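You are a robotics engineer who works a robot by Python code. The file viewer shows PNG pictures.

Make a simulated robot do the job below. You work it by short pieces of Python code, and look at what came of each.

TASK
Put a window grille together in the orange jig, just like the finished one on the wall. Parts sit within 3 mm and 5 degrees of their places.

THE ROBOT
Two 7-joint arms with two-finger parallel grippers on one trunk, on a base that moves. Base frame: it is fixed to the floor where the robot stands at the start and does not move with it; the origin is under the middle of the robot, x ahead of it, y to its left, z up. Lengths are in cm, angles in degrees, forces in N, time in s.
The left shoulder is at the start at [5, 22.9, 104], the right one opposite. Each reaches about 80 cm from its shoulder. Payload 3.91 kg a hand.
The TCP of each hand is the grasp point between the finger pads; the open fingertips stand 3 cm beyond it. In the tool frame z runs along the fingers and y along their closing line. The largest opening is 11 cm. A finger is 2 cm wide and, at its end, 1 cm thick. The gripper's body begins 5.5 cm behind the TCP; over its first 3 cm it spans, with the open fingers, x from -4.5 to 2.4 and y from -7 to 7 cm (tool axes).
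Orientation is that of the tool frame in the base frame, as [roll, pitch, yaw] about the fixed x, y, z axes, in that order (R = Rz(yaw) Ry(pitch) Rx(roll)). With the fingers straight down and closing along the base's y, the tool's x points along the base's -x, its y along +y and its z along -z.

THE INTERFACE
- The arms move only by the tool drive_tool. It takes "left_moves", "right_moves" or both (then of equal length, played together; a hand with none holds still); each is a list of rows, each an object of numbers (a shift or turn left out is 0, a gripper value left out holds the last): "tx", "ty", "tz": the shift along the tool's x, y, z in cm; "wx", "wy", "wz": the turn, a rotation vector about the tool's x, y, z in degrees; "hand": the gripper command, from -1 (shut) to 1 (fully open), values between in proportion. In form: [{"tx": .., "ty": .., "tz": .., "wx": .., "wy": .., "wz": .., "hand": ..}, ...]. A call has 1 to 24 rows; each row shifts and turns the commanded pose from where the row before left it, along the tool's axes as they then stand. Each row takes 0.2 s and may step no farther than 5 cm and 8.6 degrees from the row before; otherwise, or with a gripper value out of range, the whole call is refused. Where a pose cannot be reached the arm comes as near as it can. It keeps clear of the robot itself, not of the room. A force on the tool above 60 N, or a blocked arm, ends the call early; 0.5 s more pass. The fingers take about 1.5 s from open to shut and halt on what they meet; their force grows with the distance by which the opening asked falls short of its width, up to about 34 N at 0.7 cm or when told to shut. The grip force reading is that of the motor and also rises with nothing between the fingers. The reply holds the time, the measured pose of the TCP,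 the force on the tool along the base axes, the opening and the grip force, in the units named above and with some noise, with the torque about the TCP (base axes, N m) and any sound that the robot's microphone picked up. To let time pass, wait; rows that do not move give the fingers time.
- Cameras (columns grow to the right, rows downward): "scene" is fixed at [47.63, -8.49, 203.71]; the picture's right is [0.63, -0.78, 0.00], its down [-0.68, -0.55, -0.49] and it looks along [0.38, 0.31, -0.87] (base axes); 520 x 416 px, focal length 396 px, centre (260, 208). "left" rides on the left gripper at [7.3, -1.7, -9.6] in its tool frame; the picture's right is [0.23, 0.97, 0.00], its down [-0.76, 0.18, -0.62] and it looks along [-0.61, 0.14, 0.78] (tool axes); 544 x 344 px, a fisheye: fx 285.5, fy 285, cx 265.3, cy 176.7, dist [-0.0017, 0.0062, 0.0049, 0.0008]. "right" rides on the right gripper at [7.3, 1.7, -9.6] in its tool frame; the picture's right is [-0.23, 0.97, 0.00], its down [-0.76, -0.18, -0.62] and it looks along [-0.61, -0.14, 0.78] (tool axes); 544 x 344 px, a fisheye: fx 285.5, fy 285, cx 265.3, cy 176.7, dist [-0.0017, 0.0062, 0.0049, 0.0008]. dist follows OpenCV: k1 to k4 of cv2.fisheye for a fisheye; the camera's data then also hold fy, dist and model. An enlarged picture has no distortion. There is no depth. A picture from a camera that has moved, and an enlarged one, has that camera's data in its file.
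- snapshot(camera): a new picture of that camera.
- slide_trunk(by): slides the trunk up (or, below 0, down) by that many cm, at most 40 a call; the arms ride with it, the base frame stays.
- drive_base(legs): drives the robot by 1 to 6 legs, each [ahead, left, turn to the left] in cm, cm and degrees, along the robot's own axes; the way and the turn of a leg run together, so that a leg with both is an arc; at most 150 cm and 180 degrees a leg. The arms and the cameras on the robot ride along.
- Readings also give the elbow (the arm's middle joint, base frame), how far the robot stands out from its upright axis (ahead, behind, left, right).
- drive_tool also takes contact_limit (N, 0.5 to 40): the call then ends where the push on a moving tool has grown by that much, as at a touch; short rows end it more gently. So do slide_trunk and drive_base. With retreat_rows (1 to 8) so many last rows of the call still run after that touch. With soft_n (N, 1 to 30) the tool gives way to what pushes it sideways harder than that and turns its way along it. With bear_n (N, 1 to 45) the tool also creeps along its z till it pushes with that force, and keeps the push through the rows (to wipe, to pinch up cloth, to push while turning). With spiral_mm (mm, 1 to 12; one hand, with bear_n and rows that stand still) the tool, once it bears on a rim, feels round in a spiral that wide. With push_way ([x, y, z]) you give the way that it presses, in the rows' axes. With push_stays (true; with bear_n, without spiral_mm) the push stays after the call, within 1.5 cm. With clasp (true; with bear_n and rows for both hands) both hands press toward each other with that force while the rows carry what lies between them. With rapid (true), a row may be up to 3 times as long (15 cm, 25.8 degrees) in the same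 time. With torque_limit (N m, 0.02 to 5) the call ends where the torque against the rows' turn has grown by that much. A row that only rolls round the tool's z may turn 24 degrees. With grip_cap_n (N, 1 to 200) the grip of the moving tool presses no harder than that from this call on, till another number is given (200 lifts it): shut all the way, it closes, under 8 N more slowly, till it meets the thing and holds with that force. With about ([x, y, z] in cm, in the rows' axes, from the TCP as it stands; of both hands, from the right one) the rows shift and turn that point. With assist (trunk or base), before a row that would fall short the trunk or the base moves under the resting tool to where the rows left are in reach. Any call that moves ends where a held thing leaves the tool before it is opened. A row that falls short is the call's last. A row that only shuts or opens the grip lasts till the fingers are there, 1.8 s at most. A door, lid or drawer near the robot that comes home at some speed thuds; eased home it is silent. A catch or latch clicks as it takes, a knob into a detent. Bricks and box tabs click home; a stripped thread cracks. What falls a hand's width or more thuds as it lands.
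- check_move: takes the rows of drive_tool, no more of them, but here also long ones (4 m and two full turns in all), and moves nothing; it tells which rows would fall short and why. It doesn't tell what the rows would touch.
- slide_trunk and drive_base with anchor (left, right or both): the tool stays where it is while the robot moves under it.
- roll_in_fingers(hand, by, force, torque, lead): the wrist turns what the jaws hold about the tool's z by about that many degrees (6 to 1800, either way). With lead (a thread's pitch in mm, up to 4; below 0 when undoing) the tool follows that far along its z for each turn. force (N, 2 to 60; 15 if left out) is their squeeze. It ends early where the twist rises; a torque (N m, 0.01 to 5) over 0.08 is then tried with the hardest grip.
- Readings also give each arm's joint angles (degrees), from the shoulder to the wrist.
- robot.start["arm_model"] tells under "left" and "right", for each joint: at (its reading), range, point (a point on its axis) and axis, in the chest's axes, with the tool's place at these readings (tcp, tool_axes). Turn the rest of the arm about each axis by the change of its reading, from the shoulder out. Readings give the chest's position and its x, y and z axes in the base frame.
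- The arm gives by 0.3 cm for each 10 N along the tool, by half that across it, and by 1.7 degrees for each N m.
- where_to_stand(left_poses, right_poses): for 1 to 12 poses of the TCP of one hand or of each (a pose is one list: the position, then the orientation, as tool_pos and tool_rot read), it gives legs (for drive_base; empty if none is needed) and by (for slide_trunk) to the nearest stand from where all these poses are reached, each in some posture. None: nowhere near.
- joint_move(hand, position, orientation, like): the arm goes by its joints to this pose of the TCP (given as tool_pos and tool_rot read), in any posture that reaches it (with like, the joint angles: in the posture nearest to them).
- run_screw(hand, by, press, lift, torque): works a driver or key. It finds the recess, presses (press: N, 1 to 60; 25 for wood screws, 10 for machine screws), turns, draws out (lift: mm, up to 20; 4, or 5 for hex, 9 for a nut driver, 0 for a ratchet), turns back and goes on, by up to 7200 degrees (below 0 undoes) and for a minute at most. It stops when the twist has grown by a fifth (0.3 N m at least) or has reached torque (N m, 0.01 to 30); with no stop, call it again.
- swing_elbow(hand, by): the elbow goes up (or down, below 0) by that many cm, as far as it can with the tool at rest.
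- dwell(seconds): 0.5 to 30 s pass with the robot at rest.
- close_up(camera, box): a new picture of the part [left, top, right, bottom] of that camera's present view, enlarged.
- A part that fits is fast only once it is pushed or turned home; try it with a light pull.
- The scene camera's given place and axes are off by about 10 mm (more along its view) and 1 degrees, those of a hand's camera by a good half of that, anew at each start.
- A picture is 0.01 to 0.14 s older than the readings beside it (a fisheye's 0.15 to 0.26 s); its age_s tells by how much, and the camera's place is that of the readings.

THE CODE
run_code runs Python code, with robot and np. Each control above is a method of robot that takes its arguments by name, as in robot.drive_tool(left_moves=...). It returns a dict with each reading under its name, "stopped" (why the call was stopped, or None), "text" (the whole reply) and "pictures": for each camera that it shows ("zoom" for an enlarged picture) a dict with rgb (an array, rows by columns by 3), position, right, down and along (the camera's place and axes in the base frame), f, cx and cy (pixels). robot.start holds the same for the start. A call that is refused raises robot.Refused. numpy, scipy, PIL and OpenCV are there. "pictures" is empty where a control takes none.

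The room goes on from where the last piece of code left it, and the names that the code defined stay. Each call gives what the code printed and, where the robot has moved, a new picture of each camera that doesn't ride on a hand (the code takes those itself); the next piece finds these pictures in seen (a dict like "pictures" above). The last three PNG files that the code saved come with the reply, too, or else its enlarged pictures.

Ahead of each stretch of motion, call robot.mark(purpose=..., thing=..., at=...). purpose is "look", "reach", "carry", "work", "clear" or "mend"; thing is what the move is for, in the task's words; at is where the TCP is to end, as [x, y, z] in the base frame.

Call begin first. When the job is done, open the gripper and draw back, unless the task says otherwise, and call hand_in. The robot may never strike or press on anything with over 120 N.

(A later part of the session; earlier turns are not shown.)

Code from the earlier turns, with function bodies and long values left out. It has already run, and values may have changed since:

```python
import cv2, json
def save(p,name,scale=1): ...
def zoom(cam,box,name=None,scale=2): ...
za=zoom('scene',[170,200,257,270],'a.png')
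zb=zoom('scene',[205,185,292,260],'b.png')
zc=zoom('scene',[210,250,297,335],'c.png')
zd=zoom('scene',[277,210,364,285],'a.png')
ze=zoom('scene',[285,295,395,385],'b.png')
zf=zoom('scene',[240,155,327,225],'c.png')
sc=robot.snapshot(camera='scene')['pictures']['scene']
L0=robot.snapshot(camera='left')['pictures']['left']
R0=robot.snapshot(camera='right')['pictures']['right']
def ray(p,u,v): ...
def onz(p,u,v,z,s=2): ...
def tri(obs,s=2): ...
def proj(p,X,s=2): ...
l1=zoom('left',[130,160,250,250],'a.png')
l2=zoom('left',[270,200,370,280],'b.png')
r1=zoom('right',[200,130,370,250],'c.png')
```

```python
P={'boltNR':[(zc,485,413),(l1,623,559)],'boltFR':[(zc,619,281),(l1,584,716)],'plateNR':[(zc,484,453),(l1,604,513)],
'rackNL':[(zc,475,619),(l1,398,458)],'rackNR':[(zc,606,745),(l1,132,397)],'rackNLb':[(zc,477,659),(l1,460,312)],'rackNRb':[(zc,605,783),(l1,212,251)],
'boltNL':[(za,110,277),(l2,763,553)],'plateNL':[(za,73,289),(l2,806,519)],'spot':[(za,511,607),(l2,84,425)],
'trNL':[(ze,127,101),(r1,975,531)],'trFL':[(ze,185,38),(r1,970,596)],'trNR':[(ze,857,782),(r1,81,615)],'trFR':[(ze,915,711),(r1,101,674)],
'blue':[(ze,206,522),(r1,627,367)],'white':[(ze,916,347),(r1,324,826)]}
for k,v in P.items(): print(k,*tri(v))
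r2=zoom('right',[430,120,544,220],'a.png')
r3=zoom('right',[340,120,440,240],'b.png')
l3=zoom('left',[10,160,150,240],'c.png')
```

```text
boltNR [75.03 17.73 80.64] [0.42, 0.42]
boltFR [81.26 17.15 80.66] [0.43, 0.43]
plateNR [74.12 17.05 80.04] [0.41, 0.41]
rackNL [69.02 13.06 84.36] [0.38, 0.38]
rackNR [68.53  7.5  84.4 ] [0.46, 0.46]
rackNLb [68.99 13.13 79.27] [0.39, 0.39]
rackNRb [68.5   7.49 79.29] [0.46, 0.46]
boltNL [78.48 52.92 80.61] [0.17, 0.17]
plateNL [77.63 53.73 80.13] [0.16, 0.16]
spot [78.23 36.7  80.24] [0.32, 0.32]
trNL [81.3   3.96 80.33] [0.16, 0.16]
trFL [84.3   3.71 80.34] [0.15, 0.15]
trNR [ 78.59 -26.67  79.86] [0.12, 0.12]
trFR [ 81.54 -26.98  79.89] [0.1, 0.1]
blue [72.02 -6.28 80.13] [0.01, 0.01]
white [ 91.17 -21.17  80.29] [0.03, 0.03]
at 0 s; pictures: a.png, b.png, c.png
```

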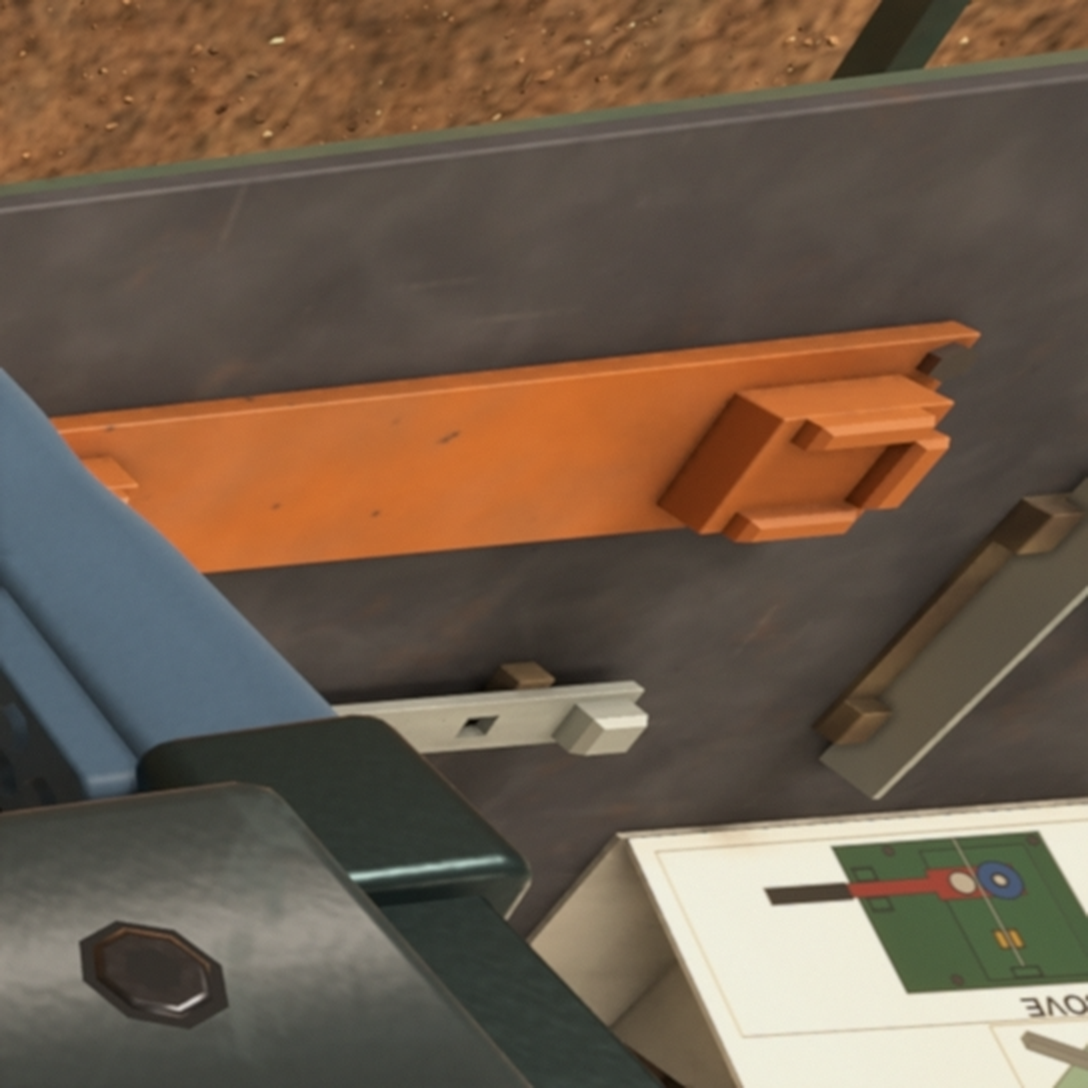

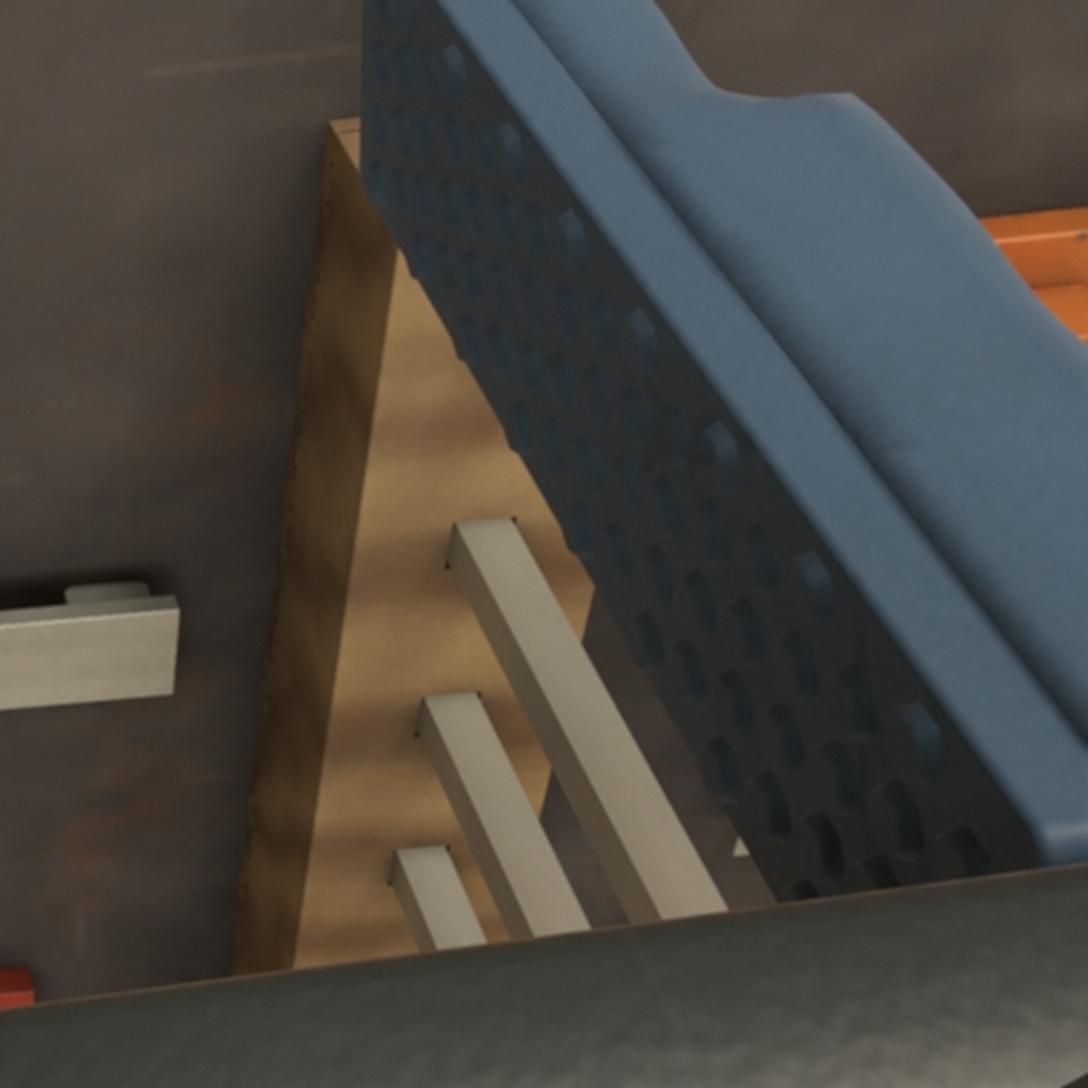

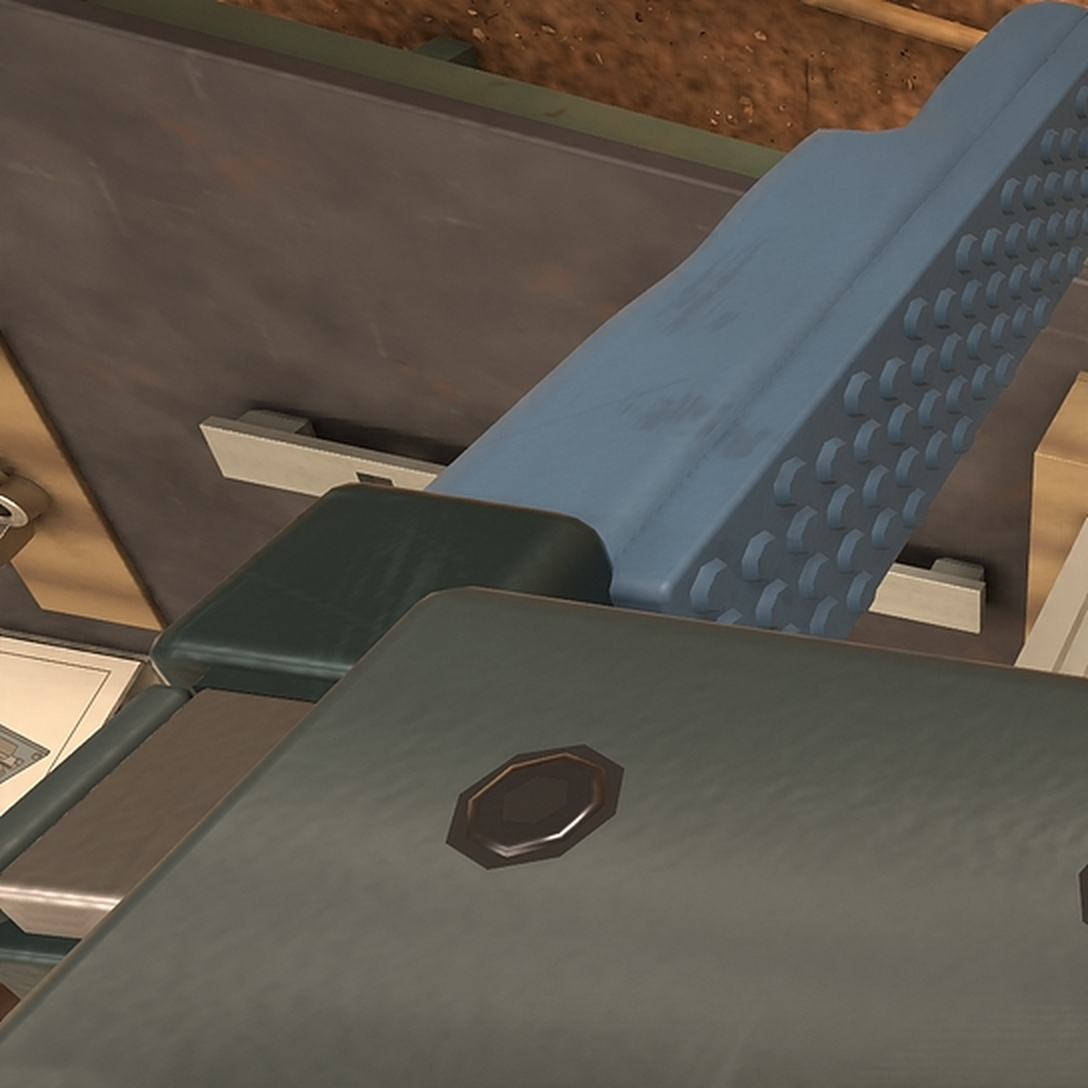

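```python
T=79.3
def vert(p,base,u,v,s=2):
    o,d=ray(p,u/s,v/s)
    t=((np.array(base[:2])-o[:2])@d[:2])/(d[:2]@d[:2]);X=o+t*d
    return X
print('edge',onz(za,0,671,T),onz(za,157,831,T),onz(zc,0,378,T),onz(zc,442,831,T),onz(ze,100,831,T))
print('bottom rail corners',[onz(zb,*q,T+2.1) for q in [(169,153),(236,96),(923,702),(855,767)]])
print('holes',[onz(zb,*q,T+2.1) for q in [(333,238),(432,327),(534,417),(637,510),(744,604)]])
print('blocks L',[onz(za,*q,T+3) for q in [(140,266),(276,152),(397,265),(263,381)]])
print('blocks R',[onz(zc,*q,T+3) for q in [(358,254),(472,147),(584,254),(473,363)]])
bs=[(zc,(609,611),(621,379),(622,367)),(zc,(733,483),(757,309),(759,298)),(zc,(854,360),(904,131),(907,117)),(zc,(969,239),(1023,40),(1026,28)),(zd,(286,716),(350,487),(353,476)),(zd,(414,584),(512,291),(519,271)),(zd,(562,434),(616,282),(616,282)),(zd,(716,277),(780,117),(780,117))]
for p,b,s,t in bs:
    B=onz(p,*b,84.4);print('bar',B,vert(p,B,*s),vert(p,B,*t))
for b,t in [((317,347),(319,297)),((485,487),(489,437)),((658,630),(665,582))]:
    B=onz(zf,*b,T+1.2);print('fin',B,vert(zf,B,*t))
print('wall',onz(zf,780,175,T),onz(zd,1040,90,T))
print('sign',onz(sc,460,338,T),onz(sc,317,220,T),onz(sc,528,282,T))
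```

```text
edge [67.89 47.28 79.3 ] [67.29 40.46 79.3 ] [66.29 31.6  79.3 ] [64.42 10.89 79.3 ] [62.66 -9.09 79.3 ]
bottom rail corners [array([93.87, 49.19, 81.4 ]), array([96.85, 48.95, 81.4 ]), array([93.99, 18.58, 81.4 ]), array([91.02, 18.87, 81.4 ])]
holes [array([94.85, 43.  , 81.4 ]), array([94.39, 38.44, 81.4 ]), array([93.98, 33.89, 81.4 ]), array([93.51, 29.35, 81.4 ]), array([93.11, 24.79, 81.4 ])]
blocks L [array([78.84, 51.84, 82.3 ]), array([84.05, 51.4 , 82.3 ]), array([83.57, 46.09, 82.3 ]), array([78.43, 46.5 , 82.3 ])]
blocks R [array([76.3 , 24.42, 82.3 ]), array([81.51, 23.92, 82.3 ]), array([80.98, 18.68, 82.3 ]), array([75.86, 19.14, 82.3 ])]
bar [71.99 10.36 84.4 ] [ 72.1   10.23 107.37] [ 72.11  10.21 108.36]
bar [77.54  9.88 84.4 ] [ 77.6    9.79 101.09] [ 77.61   9.78 102.02]
bar [83.09  9.35 84.4 ] [ 83.16   9.21 104.32] [ 83.16   9.2  105.36]
bar [88.64  8.91 84.4 ] [ 88.68   8.82 101.05] [ 88.68   8.82 101.93]
bar [88.62  8.88 84.4 ] [ 88.67   8.75 101.31] [ 88.67   8.74 102.02]
bar [94.18  8.38 84.4 ] [ 94.25   8.19 104.4 ] [ 94.25   8.18 105.58]
bar [100.76   7.75  84.4 ] [100.75   7.75  94.84] [100.75   7.75  94.84]
bar [107.88   7.08  84.4 ] [107.88   7.08  94.81] [107.88   7.08  94.81]
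fin [110.41  39.65  80.5 ] [110.43  39.63  83.32]
fin [109.7  32.5  80.5] [109.7   32.51  83.41]
fin [109.03  25.41  80.5 ] [109.02  25.42  83.39]
wall [125.5   32.71  79.3 ] [122.54   3.39  79.3 ]
sign [107.61  55.17  79.3 ] [111.2   98.12  79.3 ] [126.31  53.62  79.3 ]
at 0 s; pictures: none, as the robot has not moved
```

```python
from scipy.spatial.transform import Rotation as Rot
TH=-5.4
def B(u,v,z=0):
    c,s=np.cos(np.radians(TH)),np.sin(np.radians(TH));return np.array([u*c-v*s,u*s+v*c,z])
def toB(X):
    c,s=np.cos(np.radians(TH)),np.sin(np.radians(TH));return np.array([X[0]*c+X[1]*s,-X[0]*s+X[1]*c,X[2]])
print('broom',[toB(onz(L0,*q,3)) for q in [(490,212),(525,225),(60,165),(465,268)]],'legs',toB(onz(L0,800,240,0)),toB(onz(L0,112,48,0)),toB(onz(R0,268,135,0)),'box',toB(onz(R0,115,92,0)),toB(onz(R0,115,92,30)))
def pose(u,v,z,yaw=0,pitch=0): 
    R=Rot.from_euler('z',TH,degrees=True)*Rot.from_euler('y',-pitch,degrees=True)*Rot.from_euler('xyz',[180,0,180+yaw],degrees=True)
    return [float(a) for a in list(B(u,v,z))+list(R.as_euler('xyz',degrees=True))]
tests={
'rail only':dict(left_poses=[pose(90.3,42.6,83,-90),pose(76.2,42.6,85,-90)]),
'fin vertical':dict(left_poses=[pose(106.2,49.8,85),pose(106.2,35.6,85)]),
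'post R vertical':dict(right_poses=[pose(106.7,17.1,94)]),
'post L vertical':dict(left_poses=[pose(106.7,17.1,94)]),
'far':dict(left_poses=[pose(115,42,90)]),
'all':dict(left_poses=[pose(106.2,49.8,85),pose(106.7,17.1,94),pose(106.7,17.1,104),pose(70.7,17.1,108),pose(76.2,42.6,128),pose(76.2,56,97),pose(90.3,42.6,83,-90),pose(76.2,42.6,85,-90)],right_poses=[pose(82.1,-3.8,83,90),pose(76.2,42.6,100,90)]),
}
for k,v in tests.items():
    r=robot.where_to_stand(**v);print(k,r['text'])
```

```text
broom [array([82.61, 33.51,  3.  ]), array([83.28, 42.07,  3.  ]), array([ 97.33, -84.91,   3.  ]), array([98.66, 31.96,  3.  ])] legs [ 63.87 109.34   0.  ] [ 64.1  -68.28   0.  ] [ 64.75 -67.5    0.  ] box [  41.19 -106.95    0.  ] [ 40.94 -81.59  30.  ]
rail only legs: [[45.0, 0.0, 0.0]]
by: 0.0
fin vertical legs: [[45.0, 15.0, 0.0], [0.0, 0.0, -30.0]]
by: 0.0
post R vertical legs: [[45.0, 22.5, 0.0], [0.0, 0.0, 30.0]]
by: 0.0
post L vertical legs: [[37.5, 0.0, 0.0], [0.0, 0.0, -60.0]]
by: 0.0
far legs: [[45.0, 30.0, 0.0], [0.0, 0.0, -90.0]]
by: 0.0
all legs: None
by: None
at 0 s; pictures: scene
```

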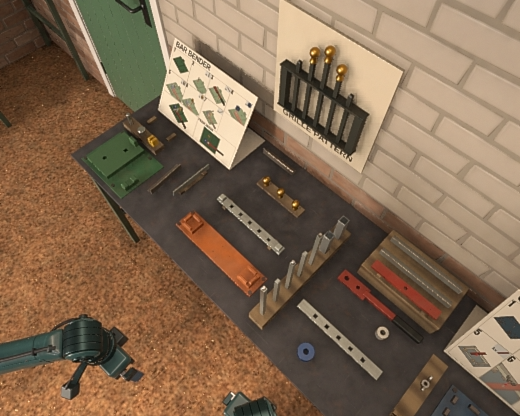

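```python
from scipy.optimize import least_squares
AM=robot.start['arm_model']
def rv(a,ang):
    a=np.asarray(a,float);a=a/np.linalg.norm(a);K=np.array([[0,-a[2],a[1]],[a[2],0,-a[0]],[-a[1],a[0],0]]);t=np.radians(ang)
    return np.eye(3)+np.sin(t)*K+(1-np.cos(t))*K@K
def fk(h,q,full=False):
    m=AM[h];R=np.eye(3);t=np.zeros(3);pts=[];ax=[]
    for i in range(7):
        p=np.array(m['point'][i]);pts.append(R@p+t);ax.append(R@np.array(m['axis'][i]))
        Ri=rv(m['axis'][i],q[i]-m['at'][i]);t=t+R@(p-Ri@p);R=R@Ri
    X=R@np.array(m['tcp'])+t;Rt=R@np.array(m['tool_axes']).T
    return (X,Rt,np.array(pts),np.array(ax)) if full else (X,Rt)
for h in AM:
    p=np.array(AM[h]['point']);print(h,np.linalg.norm(p[3]-p[1]),np.linalg.norm(p[5]-p[3]),np.linalg.norm(p[5]-AM[h]['tcp']))
    for e in (2,20,40,144):
        q=list(AM[h]['at']);q[3]=e;X,R,pts,ax=fk(h,q,True);print(e,np.linalg.norm(pts[5]-pts[1]))
    print(fk(h,[0]*7,True))
def ik(h,X,R,q0,it=60):
    q=np.array(q0,float);lim=np.array(AM[h]['range'])
    for k in range(it):
        x,r,pts,ax=fk(h,q,True)
        e=np.r_[X-x,20*Rot.from_matrix(R@r.T).as_rotvec()]
        if np.linalg.norm(e)<0.02:break
        J=np.vstack([np.cross(ax,x-pts).T,20*ax.T])
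        for _ in range(3):
            dq=np.degrees(J.T@np.linalg.solve(J@J.T+0.5*np.eye(6),e))
            bad=((q<=lim[:,0]+1e-6)&(dq<0))|((q>=lim[:,1]-1e-6)&(dq>0))
            if not bad.any():break
            J[:,bad]=0
        dq*=min(1,15/max(1e-9,np.abs(dq).max()));q=np.clip(q+dq,lim[:,0],lim[:,1])
    return q,np.linalg.norm(e)
for k,v in {'a':dict(left_poses=[pose(100,42,90)]),'b':dict(left_poses=[pose(100,42,90)],right_poses=[pose(100,0,90)]),'c':dict(left_poses=[pose(104,42,90)],right_poses=[pose(104,0,90)]),'d':dict(left_poses=[pose(107,42,90)],right_poses=[pose(107,0,90)]),
 'e':dict(left_poses=tests['all']['left_poses']),'f':dict(left_poses=[pose(106.2,49.8,85),pose(106.7,17.1,94),pose(76.2,56,97),pose(90.3,42.6,83,-90),pose(76.2,42.6,85,-90)])}.items():
    print(k,robot.where_to_stand(**v)['text'])
```

```text
left 31.069591242885704 30.065895962036457 19.000002631578763
2 61.06516778829137
20 60.77206517866685
40 58.69339877549516
144 22.672095003408533
(array([  5. ,  22.9, -80. ]), array([[-1., -0.,  0.],
       [-0.,  1.,  0.],
       [-0.,  0., -1.]]), array([[  5.  ,  16.46,   0.  ],
       [  5.  ,  22.9 ,   0.  ],
       [  5.  ,  22.91,  -9.3 ],
       [  7.  ,  22.9 , -31.01],
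       [  5.  ,  22.9 , -40.61],
       [  5.  ,  22.89, -61.  ],
       [  5.01,  22.9 , -66.5 ]]), array([[ 0., -1.,  0.],
       [ 1.,  0.,  0.],
       [-0., -0.,  1.],
       [ 0., -1., -0.],
       [-0., -0.,  1.],
       [ 0., -1., -0.],
       [-0., -0.,  1.]]))
right 31.06323550437076 30.066208607005976 19.000002631578763
2 61.0589152054708
20 60.766548630494896
40 58.688852013872264
144 22.673793608390334
(array([  5.02, -22.92, -80.  ]), array([[-1.,  0.,  0.],
       [ 0.,  1., -0.],
       [-0., -0., -1.]]), array([[  5.  , -16.46,   0.  ],
       [  5.  , -22.9 ,   0.  ],
       [  5.  , -22.9 ,  -9.3 ],
       [  7.01, -22.9 , -31.  ],
       [  5.01, -22.9 , -40.6 ],
       [  5.01, -22.91, -61.  ],
       [  5.01, -22.91, -66.5 ]]), array([[ 0., -1.,  0.],
       [-1.,  0., -0.],
       [ 0., -0., -1.],
       [ 0., -1.,  0.],
       [ 0., -0., -1.],
       [ 0., -1.,  0.],
       [ 0., -0., -1.]]))
a legs: [[45.0, 7.5, 0.0], [0.0, 0.0, -15.0]]
by: 0.0
b legs: [[45.0, 7.5, 0.0]]
by: 0.0
c legs: [[45.0, 7.5, 0.0]]
by: 0.0
d legs: None
by: None
e legs: [[37.5, 15.0, 0.0], [0.0, 0.0, -60.0]]
by: 0.0
f legs: [[45.0, 7.5, 0.0], [0.0, 0.0, -30.0]]
by: 10.0
at 0 s; pictures: scene
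```

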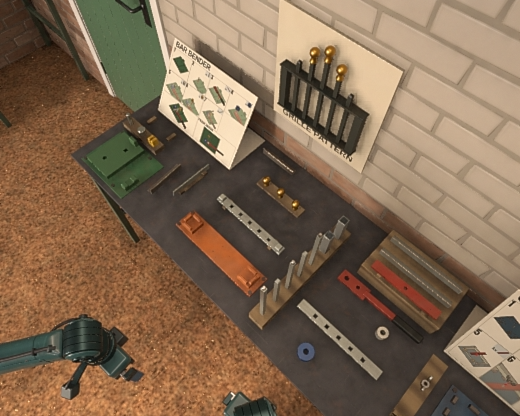

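```python
g1=zoom('scene',[50,305,160,405],'a.png')
g2=zoom('scene',[205,360,292,416],'b.png')
def Rm(rot): return Rot.from_euler('xyz',rot,degrees=True).as_matrix()
X0=np.array(robot.start['left_tool_pos']);Rt0=Rm(robot.start['left_tool_rot'])
def ontool(p,u,v,axis,val,X=X0,R=Rt0,s=2):
    o,d=ray(p,u/s,v/s);o=R.T@(o-X);d=R.T@d;return o+d*(val-o[axis])/d[axis]
print('cover',[ontool(L0,*q,0,2.4) for q in [(112,422),(940,540),(22,560),(985,660)]])
print('finger -y',[ontool(L0,*q,0,1.0) for q in [(312,200),(282,200),(240,245),(208,255),(105,385),(160,440)]])
print('finger +y',[ontool(L0,*q,0,1.0) for q in [(756,294),(780,298),(815,360),(838,375),(915,520),(880,535)]])
r=robot.snapshot(camera='left');print(r['text']);print(r.keys())
for i in range(4):
    r=robot.snapshot(camera='left');p=r['pictures']['left'];print(r.get('left_tool_pos'),r.get('left_tool_rot'),p['position'],list(p['along']))
```

```text
cover [array([ 2.4 , -5.29, -5.8 ]), array([ 2.4 ,  6.02, -5.87]), array([ 2.4 , -5.4 , -7.76]), array([ 2.4 ,  5.85, -7.93])]
finger -y [array([ 1.  , -5.62,  3.19]), array([ 1.  , -6.35,  2.94]), array([ 1.  , -6.41,  0.56]), array([ 1.  , -6.92, -0.02]), array([ 1.  , -6.91, -4.09]), array([ 1.  , -5.44, -4.84])]
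finger +y [array([1.  , 6.26, 3.07]), array([1.  , 7.13, 3.21]), array([1.  , 7.08, 0.44]), array([1.  , 7.62, 0.01]), array([ 1.  ,  7.66, -4.36]), array([ 1.  ,  6.42, -4.75])]
taken
dict_keys(['stopped', 'text', 'taken', 'pictures'])
None None [ 30.97  22.36 121.71] [np.float64(0.6075), np.float64(0.1415), np.float64(-0.7815)]
None None [ 30.97  22.36 121.71] [np.float64(0.6075), np.float64(0.1415), np.float64(-0.7815)]
None None [ 30.97  22.36 121.71] [np.float64(0.6075), np.float64(0.1415), np.float64(-0.7815)]
None None [ 30.97  22.36 121.71] [np.float64(0.6075), np.float64(0.1415), np.float64(-0.7815)]
at 0 s; pictures: a.png, b.png
```

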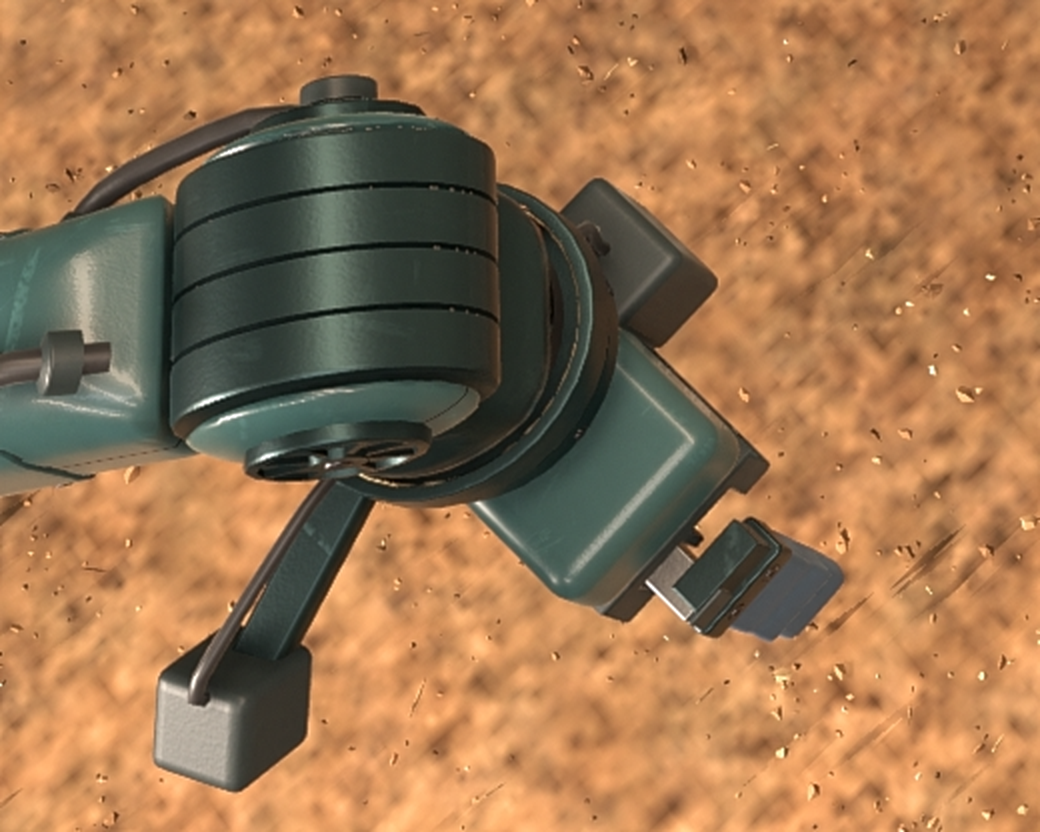

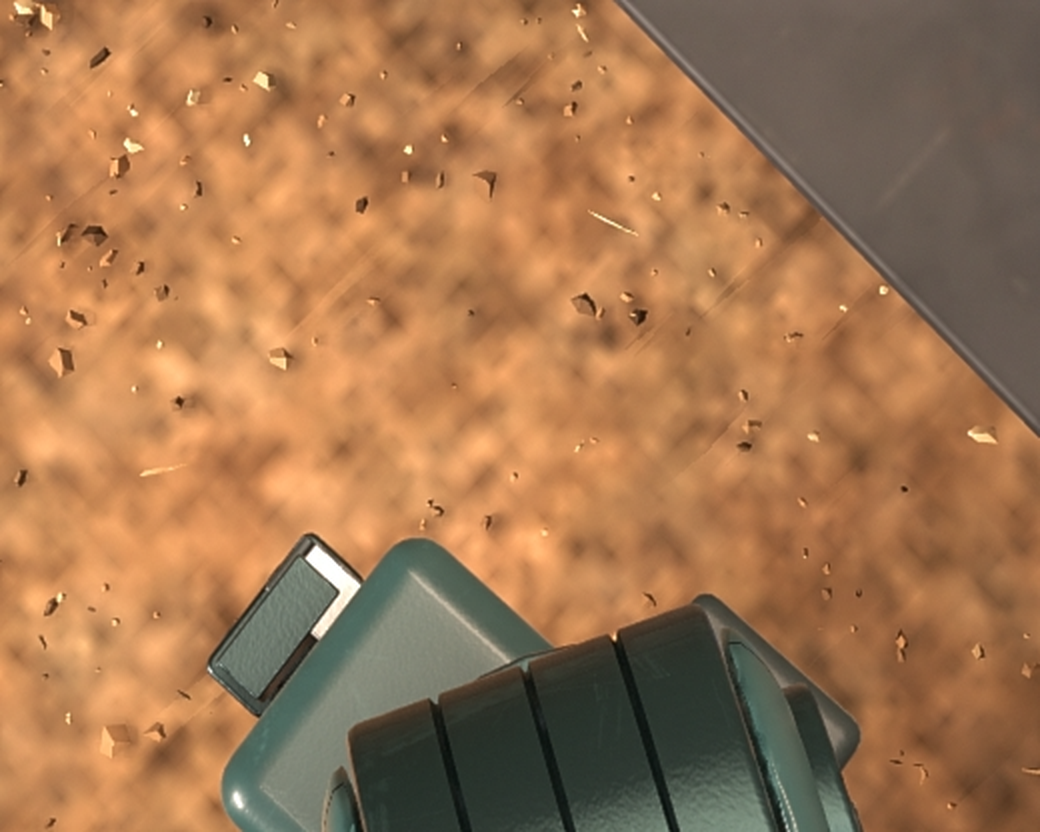

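```python
LIM=np.array(AM['left']['range'])
def Rtool(yaw): return rv([0,0,1],TH+yaw)@np.diag([-1.,1,-1])
def wrap(a): return (a+180)%360-180
_e=np.linspace(8,144,400);_w=[np.array([2,0,-31.])+rv([0,-1,0],e)@np.array([-2,0,-30.]) for e in _e];_d=np.linalg.norm(_w,axis=1)
def aik(X,R,sw,sb=0,wb=0):
    # chest frame, left arm; sw: 0 elbow up, 90 out to the left
    W=X-R[:,2]*19-np.array([5,22.9,0]);d=np.linalg.norm(W)
    if d>_d[0] or d<_d[-1]: return None
    q4=np.interp(-d,-_d,_e);w0=np.array([2,0,-31.])+rv([0,-1,0],q4)@np.array([-2,0,-30.]);a0=w0/np.linalg.norm(w0)
    e0=np.array([2,0,-31.]);b0=e0-a0*(e0@a0);b0/=np.linalg.norm(b0)
    a=W/d;up=np.array([0,0,1.])-a*a[2];up/=np.linalg.norm(up);lf=np.cross(up,a)
    b=up*np.cos(np.radians(sw))+lf*np.sin(np.radians(sw))
    Rs=np.c_[a,b,np.cross(a,b)]@np.c_[a0,b0,np.cross(a0,b0)].T
    e=Rot.from_matrix(Rs).as_euler('YXZ',degrees=True);q=[-e[0],e[1],e[2]]
    if sb: q=[wrap(q[0]+180),180-q[1],wrap(q[2]+180)]
    Rw=(Rs@rv([0,-1,0],q4)).T@R@np.diag([-1.,1,-1])
    e=Rot.from_matrix(Rw).as_euler('ZYZ',degrees=True);w=[e[0],-e[1],e[2]]
    if wb: w=[wrap(w[0]+180),-w[1],wrap(w[2]+180)]
    return np.array(q+[q4]+w)
def marg(q): return -99 if q is None else np.minimum(q-LIM[:,0],LIM[:,1]-q)[[0,1,2,4,5,6]].min()
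for sw in (20,30,40,50): print(sw,aik(np.array([38.22,23.96,8.21]),np.diag([-1.,1,-1]),sw,1,0))
KP={'brail':(90.3,42.6,83,-90,112),'jig':(76.2,42.6,84,-90,112),'fpost':(106.7,17.1,95,-90,112),'fpostup':(106.7,17.1,103,-90,112),'pL':(76.2,56.1,100,-90,112),'npost':(99.6,17.1,95,-180,112),'pR':(76.2,29.1,100,-90,112),
'trail':(82.1,-3.8,83,-90,112),'over':(80,17,115,-90,124),'top':(76.2,42.6,100,-90,124),'bar1':(70.7,17.1,108,-90,124),'bar5':(93,17.1,105,-90,124),'hi':(76.2,42.6,130,-90,124),'h5':(76.2,33.6,102,-90,124),'h1':(76.2,51.6,123,-90,124),'fin1':(106.2,49.8,85,-90,112),'fin3':(106.2,35.6,85,-90,112),'fintop':(76.2,42.6,115,-90,112)}
sws=np.arange(-30,181,5)
def rep(phi,sh=(51,33.5),brs=((0,0),(0,1),(1,0))):
    Rb=rv([0,0,1],TH+phi);base=B(*sh)-Rb@np.array([5,22.9,0]);print('phi',phi,'base',base,toB(base))
    for sb,wb in brs:
        out=[]
        for k,(u,v,z,yaw,h) in KP.items():
            X=Rb.T@(B(u,v,z-h)-base);R=Rb.T@Rtool(yaw)
            m=np.array([marg(aik(X,R,s,sb,wb)) for s in sws]);ok=sws[m>3]
            out.append(f"{k}:{ok.min()}..{ok.max()}({m.max():.0f})" if len(ok) else f"{k}:XX")
        print('  ',sb,wb,' '.join(out))
import warnings;warnings.filterwarnings('ignore')
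for phi in (-10,-25,-40,-55,-70): rep(phi)
```

```text
20 [ -3.88 165.12  11.77  98.24 164.47 -81.26  13.57]
30 [ -5.97 157.95  19.12  98.24 157.1  -83.79  20.88]
40 [ -9.21 151.1   27.21  98.24 150.13 -87.2   27.77]
50 [-13.83 144.77  36.35  98.24 143.64 -91.4   34.19]
phi -10 base [43.02  7.8   0.  ] [42.1  11.82  0.  ]
   0 0 brail:65..130(41) jig:85..120(32) fpost:40..150(32) fpostup:35..130(25) pL:-30..-15(12) npost:40..120(35) pR:65..105(29) trail:30..145(23) over:30..105(35) top:90..115(24) bar1:20..110(40) bar5:40..120(36) hi:XX h5:75..115(32) h1:-30..-20(11) fin1:45..180(38) fin3:45..180(39) fintop:XX
   0 1 brail:65..130(41) jig:85..120(32) fpost:40..150(32) fpostup:35..130(25) pL:-30..-5(24) npost:40..120(35) pR:65..80(8) trail:30..145(6) over:30..55(11) top:-30..115(24) bar1:20..110(13) bar5:40..120(18) hi:XX h5:75..115(13) h1:-30..-20(11) fin1:45..160(38) fin3:45..160(39) fintop:XX
   1 0 brail:25..60(15) jig:20..80(48) fpost:XX fpostup:XX pL:35..105(29) npost:XX pR:40..80(26) trail:XX over:70..75(4) top:25..90(44) bar1:XX bar5:XX hi:55..90(17) h5:35..75(27) h1:50..95(21) fin1:XX fin3:XX fintop:50..95(20)
phi -25 base [38.03 11.33  0.  ] [36.79 14.86  0.  ]
   0 0 brail:-30..130(41) jig:-5..120(19) fpost:45..150(31) fpostup:45..130(24) pL:-30..-15(12) npost:50..120(32) pR:85..105(20) trail:35..145(37) over:50..105(29) top:-15..115(15) bar1:45..110(37) bar5:50..120(35) hi:XX h5:90..115(23) h1:-30..-20(12) fin1:-30..180(38) fin3:50..180(39) fintop:-30..-30(3)
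   0 1 brail:-30..130(41) jig:-30..120(19) fpost:45..150(31) fpostup:45..130(24) pL:-30..-10(23) npost:50..120(32) pR:XX trail:135..145(6) over:50..55(5) top:-30..115(15) bar1:50..110(13) bar5:50..120(16) hi:XX h5:90..115(13) h1:-30..-20(15) fin1:-30..160(38) fin3:50..160(39) fintop:-30..-30(3)
   1 0 brail:10..70(31) jig:10..115(41) fpost:XX fpostup:XX pL:45..105(20) npost:XX pR:40..90(33) trail:XX over:50..80(16) top:20..115(38) bar1:50..70(13) bar5:50..60(6) hi:60..90(14) h5:30..90(41) h1:65..95(16) fin1:XX fin3:XX fintop:60..95(17)
phi -40 base [34.11 16.03  0.  ] [32.45 19.17  0.  ]
   0 0 brail:-30..130(25) jig:-5..120(13) fpost:-30..150(30) fpostup:-30..130(22) pL:-30..-15(11) npost:55..120(31) pR:-30..105(8) trail:40..145(40) over:70..105(25) top:-15..115(18) bar1:65..110(32) bar5:60..120(32) hi:-30..-30(6) h5:-30..115(13) h1:-30..-20(12) fin1:-30..180(38) fin3:-30..180(39) fintop:-30..-25(8)
   0 1 brail:-30..130(25) jig:-30..120(19) fpost:-30..150(30) fpostup:-30..130(22) pL:-30..-15(20) npost:-30..120(31) pR:-30..-15(8) trail:135..145(6) over:XX top:-30..115(25) bar1:65..110(13) bar5:60..120(15) hi:-30..-25(7) h5:-30..115(13) h1:-30..-15(16) fin1:-30..160(38) fin3:-30..160(39) fintop:-30..-25(8)
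   1 0 brail:10..105(46) jig:5..120(28) fpost:XX fpostup:XX pL:80..105(8) npost:35..60(11) pR:40..105(33) trail:XX over:40..85(27) top:15..115(23) bar1:40..80(24) bar5:35..70(16) hi:75..90(10) h5:25..115(38) h1:80..95(9) fin1:XX fin3:XX fintop:70..95(11)
phi -55 base [31.55 21.59  0.  ] [29.37 24.46  0.  ]
   0 0 brail:-30..130(25) jig:-5..120(10) fpost:-30..150(29) fpostup:-30..130(21) pL:-30..-20(10) npost:70..120(28) pR:-30..-15(14) trail:45..145(40) over:-30..105(15) top:-15..115(11) bar1:85..110(23) bar5:-30..120(29) hi:-30..-30(6) h5:-30..115(21) h1:-30..-20(12) fin1:-30..180(34) fin3:-30..180(39) fintop:-30..-25(8)
   0 1 brail:-30..130(25) jig:-30..120(31) fpost:-30..150(29) fpostup:-30..130(21) pL:-30..-20(14) npost:-30..120(28) pR:-30..-15(14) trail:135..145(6) over:-30..-25(8) top:-30..115(30) bar1:85..110(13) bar5:-30..120(14) hi:-30..-20(13) h5:-30..115(24) h1:-30..-20(15) fin1:-30..160(34) fin3:-30..160(39) fintop:-30..-20(14)
   1 0 brail:-25..130(33) jig:-5..95(16) fpost:20..45(6) fpostup:20..70(12) pL:XX npost:20..75(23) pR:45..105(29) trail:XX over:40..95(31) top:10..100(10) bar1:35..85(37) bar5:20..80(31) hi:90..90(4) h5:25..115(25) h1:XX fin1:20..70(44) fin3:20..60(17) fintop:90..95(5)
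phi -70 base [30.51 27.62  0.  ] [27.77 30.37  0.  ]
   0 0 brail:-30..130(29) jig:115..120(7) fpost:-30..150(27) fpostup:-30..130(17) pL:-30..-30(5) npost:90..120(23) pR:-30..-15(19) trail:55..145(40) over:-30..105(16) top:-15..115(7) bar1:-30..110(13) bar5:-30..120(20) hi:-30..-30(6) h5:-30..115(20) h1:-30..-20(12) fin1:-30..180(22) fin3:-30..180(27) fintop:-30..-25(8)
   0 1 brail:-30..130(34) jig:-30..120(27) fpost:-30..150(27) fpostup:-30..130(23) pL:-30..-30(7) npost:-30..120(23) pR:-30..-15(19) trail:135..145(6) over:-30..-5(17) top:-30..115(23) bar1:-30..110(13) bar5:-30..120(20) hi:-30..-20(14) h5:-30..115(29) h1:-30..-20(12) fin1:-30..160(34) fin3:-30..160(27) fintop:-30..-20(15)
   1 0 brail:-30..125(23) jig:-5..50(11) fpost:-25..70(17) fpostup:-30..90(24) pL:XX npost:20..90(38) pR:55..105(20) trail:30..30(3) over:40..105(29) top:XX bar1:35..105(37) bar5:15..95(40) hi:XX h5:25..115(11) h1:XX fin1:-30..150(39) fin3:-30..125(46) fintop:XX
at 0 s; pictures: none, as the robot has not moved
```

```python
from scipy.interpolate import RegularGridInterpolator as RGI
def margmap(W,sb=0):
    d=np.linalg.norm(W,axis=1);ok=(d<_d[0])&(d>_d[-1]);q4=np.interp(-d,-_d,_e)
    R4=Rot.from_rotvec(np.outer(np.radians(q4),[0,-1,0])).as_matrix()
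    e0=np.array([2,0,-31.]);w0=e0+R4@np.array([-2,0,-30.]);nz=lambda a:a/np.linalg.norm(a,axis=1,keepdims=True)
    a0=nz(w0);b0=nz(e0-a0*(a0@e0)[:,None]);a=nz(W);up=nz(np.array([0,0,1.])-a*a[:,2:3]);lf=np.cross(up,a)
    M0=np.stack([a0,b0,np.cross(a0,b0)],1);ms=[]
    for sw in range(20,131,5):
        b=up*np.cos(np.radians(sw))+lf*np.sin(np.radians(sw));Rs=np.stack([a,b,np.cross(a,b)],2)@M0
        e=Rot.from_matrix(Rs).as_euler('YXZ',degrees=True);q=np.c_[-e[:,0],e[:,1],e[:,2]]
        if sb:q=np.c_[wrap(q[:,0]+180),180-q[:,1],wrap(q[:,2]+180)]
        q6=np.degrees(np.arccos((Rs@R4)[:,2,2]))
        m=np.minimum(np.minimum(q-LIM[:3,0],LIM[:3,1]-q).min(1),115-q6);m=np.minimum(m,np.abs(q[:,1]-90)-5);ms.append(m)
    m=np.max(ms,0);m=np.minimum(m,np.minimum(144-q4,(60.8-d)*7));m[~ok]=-20
    return m
gx=np.arange(-10.1,64,2);gy=np.arange(-62.1,64,2);gz=np.arange(-40,50,2)
G=np.stack(np.meshgrid(gx,gy,gz,indexing='ij'),-1).reshape(-1,3)
MM=RGI((gx,gy,gz),margmap(G).reshape(len(gx),len(gy),len(gz)),bounds_error=False,fill_value=-20)
PH={'brail':[(90.3,42.6,83),(76.2,42.6,84),(80,42.6,95)],
'posts':[(106.7,17.1,95),(106.7,17.1,103),(76.2,56.1,102),(76.2,29.1,102),(76.2,29.1,97)],
'trail':[(82.1,-3.8,83),(82,-3.8,112),(80,17,115),(76.2,42.6,114),(76.2,42.6,100)],
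'bars':[(70.7,17.1,108),(70.7,17.1,118),(76.3,17.1,102),(93,17.1,105),(93,17.1,115),(76.2,42.6,130),(76.2,33.6,102),(76.2,33.6,123),(76.2,51.6,123),(76.2,51.6,102)],
'fin':[(106.2,49.8,85),(106.2,35.6,85),(76.2,42.6,116),(76.2,38.1,113),(76.2,47.1,113)]}
def search(h,phs,var=False,umax=44,n=3):
    pts=np.array(sum([PH[p] for p in phs],[]),float);sg=1 if h=='left' else -1;res=[];hs=np.arange(104,128.1,4)
    for phi in range(-50,51,5):
        Rb=rv([0,0,1],phi)
        for u in np.arange(20,umax+.1,2):
            for v in np.arange(-10,70,2.):
                W=(pts-[u,v,0])@Rb-[5,22.9*sg,-19];W[:,1]*=sg
                m=MM(W[None]-np.outer(hs,[0,0,1])[:,None])
                res.append((m.max(0).min() if var else m.min(1).max(),phi,u,v,hs[m.min(1).argmax()]))
    res.sort(reverse=True);print(h,phs,var,np.array(res[:n]).round(1).tolist())
for h in ('left','right'):
    for phs in (['brail','posts','trail','bars','fin'],['brail','posts','trail','bars'],['brail','posts'],['posts','trail'],['trail','bars'],['bars'],['fin']):
        search(h,phs);search(h,phs,True)
```

```text
left ['brail', 'posts', 'trail', 'bars', 'fin'] False [[-1.4, -5.0, 44.0, 18.0, 120.0], [-2.2, 0.0, 44.0, 12.0, 116.0], [-3.0, -15.0, 42.0, 20.0, 128.0]]
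left ['brail', 'posts', 'trail', 'bars', 'fin'] True [[2.1, 0.0, 44.0, 12.0, 116.0], [0.2, -5.0, 44.0, 18.0, 120.0], [-0.5, 0.0, 44.0, 10.0, 112.0]]
left ['brail', 'posts', 'trail', 'bars'] False [[1.2, 5.0, 44.0, -8.0, 124.0], [0.7, 5.0, 44.0, -10.0, 124.0], [0.6, 5.0, 44.0, -2.0, 120.0]]
left ['brail', 'posts', 'trail', 'bars'] True [[2.7, 5.0, 44.0, -6.0, 124.0], [2.6, 5.0, 44.0, -10.0, 124.0], [2.3, 5.0, 44.0, -4.0, 120.0]]
left ['brail', 'posts'] False [[17.3, -10.0, 42.0, -10.0, 128.0], [17.0, -15.0, 40.0, -10.0, 128.0], [16.8, -5.0, 44.0, -10.0, 128.0]]
left ['brail', 'posts'] True [[17.7, -15.0, 38.0, -8.0, 124.0], [17.3, -15.0, 38.0, -10.0, 124.0], [17.3, -10.0, 40.0, -8.0, 124.0]]
left ['posts', 'trail'] False [[7.4, -5.0, 44.0, 0.0, 128.0], [7.3, -15.0, 40.0, 10.0, 128.0], [7.3, -10.0, 42.0, 6.0, 128.0]]
left ['posts', 'trail'] True [[8.9, -5.0, 44.0, 14.0, 120.0], [8.9, 0.0, 44.0, 8.0, 120.0], [8.0, -10.0, 44.0, 18.0, 124.0]]
left ['trail', 'bars'] False [[16.8, 25.0, 44.0, -10.0, 128.0], [16.7, 20.0, 42.0, -8.0, 128.0], [16.5, 20.0, 40.0, -10.0, 128.0]]
left ['trail', 'bars'] True [[17.7, 25.0, 42.0, -10.0, 124.0], [17.5, 20.0, 42.0, -6.0, 124.0], [17.2, 25.0, 44.0, -10.0, 128.0]]
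left ['bars'] False [[20.8, 20.0, 42.0, 4.0, 128.0], [20.6, 15.0, 42.0, 8.0, 128.0], [20.6, 10.0, 40.0, 12.0, 128.0]]
left ['bars'] True [[21.4, 20.0, 44.0, 6.0, 128.0], [21.1, 25.0, 44.0, 0.0, 128.0], [20.8, 15.0, 44.0, 10.0, 128.0]]
left ['fin'] False [[24.8, -45.0, 44.0, 60.0, 112.0], [24.4, -50.0, 44.0, 62.0, 112.0], [23.7, -35.0, 44.0, 54.0, 112.0]]
left ['fin'] True [[25.8, -50.0, 44.0, 64.0, 112.0], [25.5, -40.0, 44.0, 58.0, 112.0], [25.0, -45.0, 44.0, 60.0, 112.0]]
right ['brail', 'posts', 'trail', 'bars', 'fin'] False [[-3.7, 15.0, 42.0, 54.0, 128.0], [-4.1, 10.0, 44.0, 58.0, 128.0], [-4.2, 15.0, 42.0, 56.0, 128.0]]
right ['brail', 'posts', 'trail', 'bars', 'fin'] True [[3.1, 0.0, 44.0, 56.0, 116.0], [2.0, 20.0, 44.0, 36.0, 112.0], [2.0, 5.0, 42.0, 54.0, 116.0]]
right ['brail', 'posts', 'trail', 'bars'] False [[7.2, 0.0, 44.0, 40.0, 112.0], [6.7, 0.0, 44.0, 42.0, 112.0], [6.0, 0.0, 44.0, 38.0, 112.0]]
right ['brail', 'posts', 'trail', 'bars'] True [[9.6, 25.0, 34.0, 30.0, 120.0], [9.4, 20.0, 38.0, 32.0, 116.0], [9.3, 30.0, 34.0, 22.0, 124.0]]
right ['brail', 'posts'] False [[24.4, 45.0, 32.0, 18.0, 120.0], [22.8, 40.0, 32.0, 22.0, 120.0], [22.8, 40.0, 34.0, 20.0, 124.0]]
right ['brail', 'posts'] True [[26.0, 45.0, 32.0, 18.0, 120.0], [25.8, 35.0, 34.0, 24.0, 124.0], [25.4, 40.0, 34.0, 20.0, 124.0]]
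right ['posts', 'trail'] False [[9.4, 20.0, 38.0, 32.0, 128.0], [9.4, 15.0, 42.0, 34.0, 128.0], [9.2, 25.0, 36.0, 26.0, 128.0]]
right ['posts', 'trail'] True [[9.6, 15.0, 40.0, 40.0, 128.0], [9.6, 25.0, 34.0, 30.0, 124.0], [9.5, 20.0, 36.0, 38.0, 128.0]]
right ['trail', 'bars'] False [[22.0, -10.0, 38.0, 50.0, 124.0], [21.6, 0.0, 32.0, 44.0, 128.0], [21.5, -15.0, 40.0, 52.0, 120.0]]
right ['trail', 'bars'] True [[25.1, -20.0, 42.0, 56.0, 116.0], [23.7, -20.0, 44.0, 54.0, 120.0], [23.2, -15.0, 40.0, 52.0, 120.0]]
right ['bars'] False [[25.1, -20.0, 42.0, 56.0, 128.0], [23.9, -25.0, 44.0, 58.0, 128.0], [23.5, -20.0, 42.0, 58.0, 128.0]]
right ['bars'] True [[25.1, -20.0, 42.0, 56.0, 128.0], [23.9, -25.0, 44.0, 58.0, 128.0], [23.7, -20.0, 44.0, 54.0, 124.0]]
right ['fin'] False [[24.7, 40.0, 44.0, 28.0, 112.0], [24.5, 50.0, 44.0, 22.0, 112.0], [24.2, 45.0, 44.0, 26.0, 112.0]]
right ['fin'] True [[26.0, 50.0, 44.0, 22.0, 112.0], [24.7, 40.0, 44.0, 28.0, 112.0], [24.5, 45.0, 44.0, 24.0, 108.0]]
at 0 s; pictures: none, as the robot has not moved
```

```python
MM0=MM
MM1=RGI((gx,gy,gz),margmap(G,1).reshape(len(gx),len(gy),len(gz)),bounds_error=False,fill_value=-20)
def search(h,phs,M,var=False,umax=44,n=3,phis=range(-90,31,5)):
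    pts=np.array(sum([PH[p] for p in phs],[]),float);sg=1 if h=='left' else -1;res=[];hs=np.arange(96,128.1,4)
    for phi in phis:
        Rb=rv([0,0,1],phi)
        for u in np.arange(10,umax+.1,2):
            for v in np.arange(-10,80,2.):
                W=(pts-[u,v,0])@Rb-[5,22.9*sg,-19];W[:,1]*=sg
                m=M(W[None]-np.outer(hs,[0,0,1])[:,None])
                res.append((m.max(0).min() if var else m.min(1).max(),phi,u,v,hs[m.min(1).argmax()]))
    res.sort(reverse=True);print(h,phs,var,np.array(res[:n]).round(1).tolist())
for phs in (['brail','posts','trail','bars','fin'],['brail','posts'],['trail','bars'],['bars','fin'],['fin']):
    search('left',phs,MM1);search('left',phs,MM1,True)
search('left',['fin'],MM0,umax=38);search('left',['fin'],MM0,umax=42,phis=[-20,-15,-10])
def row(Xa,Ra,Xb,Rb,hand=None):
    t=Ra.T@(Xb-Xa);w=np.degrees(Rot.from_matrix(Ra.T@Rb).as_rotvec())
    d=dict(zip(['tx','ty','tz','wx','wy','wz'],[float(a) for a in np.r_[t,w]]))
    if hand is not None:d['hand']=float(hand)
    return d
def dry(stand,wps):
    u,v,phi,h=stand;Rb=rv([0,0,1],TH+phi);base=B(u,v,h-104)
    X,R=X0,Rt0;rows=[]
    for w in wps:
        Xn=Rb.T@(B(*w[:3])-base);Rn=Rb.T@Rtool(w[3] if len(w)>3 else -90);rows.append(row(X,R,Xn,Rn));X,R=Xn,Rn
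    r=robot.check_move(left_moves=rows);print(stand,r['text']);return r
WA=[(90.3,42.6,95),(90.3,42.6,83),(90.3,42.6,90),(76.2,42.6,90),(76.2,42.6,84),(76.2,42.6,92),(106.7,30,102),(106.7,17.1,102),(106.7,17.1,95),(106.7,17.1,103),(104,30,103),(76.2,56.1,102),(76.2,56.1,97),(76.2,56.1,104),(102,30,103,-170),(99.6,17.1,101,-180),(99.6,17.1,95,-180),(99.6,17.1,103,-180),(100,28,103,-180),(76.2,29.1,102),(76.2,29.1,97)]
r=dry((42,12,-10,112),WA);print(r.keys())
r=dry((30,30,-55,112),WA)
```

```text
left ['brail', 'posts', 'trail', 'bars', 'fin'] False [[-3.8, -40.0, 34.0, 12.0, 112.0], [-4.1, -55.0, 28.0, 24.0, 112.0], [-4.1, -50.0, 30.0, 20.0, 112.0]]
left ['brail', 'posts', 'trail', 'bars', 'fin'] True [[5.7, -30.0, 40.0, 2.0, 108.0], [5.7, -35.0, 36.0, 6.0, 108.0], [5.4, -25.0, 44.0, -2.0, 104.0]]
left ['brail', 'posts'] False [[15.7, -25.0, 40.0, -10.0, 112.0], [15.5, -20.0, 42.0, -10.0, 108.0], [15.5, -30.0, 36.0, -6.0, 108.0]]
left ['brail', 'posts'] True [[19.8, -30.0, 36.0, -10.0, 112.0], [19.3, -30.0, 36.0, -8.0, 112.0], [18.1, -35.0, 34.0, -6.0, 112.0]]
left ['trail', 'bars'] False [[6.1, -35.0, 28.0, -8.0, 116.0], [6.0, -40.0, 30.0, -10.0, 120.0], [5.5, -45.0, 22.0, -2.0, 116.0]]
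left ['trail', 'bars'] True [[18.3, -30.0, 26.0, -10.0, 120.0], [18.1, -35.0, 22.0, -6.0, 120.0], [17.4, -45.0, 16.0, 0.0, 120.0]]
left ['bars', 'fin'] False [[2.4, -55.0, 32.0, 42.0, 112.0], [2.3, -70.0, 30.0, 52.0, 112.0], [2.2, -45.0, 34.0, 34.0, 112.0]]
left ['bars', 'fin'] True [[14.9, -15.0, 44.0, 4.0, 108.0], [14.7, -25.0, 38.0, 10.0, 108.0], [14.3, -30.0, 36.0, 14.0, 112.0]]
left ['fin'] False [[17.9, -90.0, 40.0, 72.0, 112.0], [17.6, -90.0, 44.0, 74.0, 112.0], [17.4, -90.0, 42.0, 74.0, 112.0]]
left ['fin'] True [[22.8, -90.0, 44.0, 78.0, 108.0], [22.7, -90.0, 42.0, 78.0, 108.0], [22.6, -85.0, 44.0, 76.0, 108.0]]
left ['fin'] False [[18.9, -40.0, 38.0, 50.0, 112.0], [18.7, -45.0, 38.0, 54.0, 112.0], [18.4, -60.0, 38.0, 62.0, 116.0]]
left ['fin'] False [[19.9, -20.0, 42.0, 40.0, 112.0], [19.1, -15.0, 42.0, 36.0, 112.0], [18.7, -20.0, 42.0, 42.0, 108.0]]
(42, 12, -10, 112) left hand would fall short: row 7, 8, 9, 10, 11, 14, 16, 17, 18, 19 (row 7: joint 1, 2 at its end (1 is at the shoulder); short by 1.9 cm and 0.0 degrees; another posture of the arm reaches the last pose; with assist the robot looks for a place from which the rows are in reach)
dict_keys(['stopped', 'text', 'left hand would fall short', 'pictures'])
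(30, 30, -55, 112) left hand would fall short: row 13, 14 (row 13: joint 2, 6 at its end (1 is at the shoulder); short by 5.0 cm and 0.0 degrees; another posture of the arm reaches the last pose; with assist the robot looks for a place from which the rows are in reach)
at 0 s; pictures: scene
```

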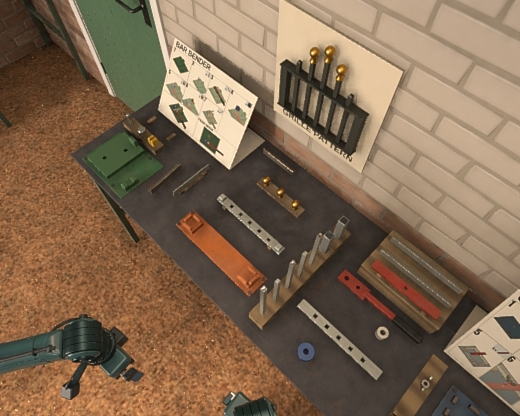

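```python
f1=zoom('left',[60,90,180,230],'a.png')
f2=zoom('left',[355,135,460,275],'b.png')
f3=zoom('left',[40,200,490,330],'c.png')
for p in (f1,f2,f3):print(p['f'],p['cx'],p['cy'],np.asarray(p['rgb']).shape)
```

```text
883.9 810.0 339.9 (544, 544, 3)
896.4 -256.7 157.3 (544, 544, 3)
236.9 272.4 169.2 (544, 544, 3)
at 0 s; pictures: a.png, b.png, c.png
```

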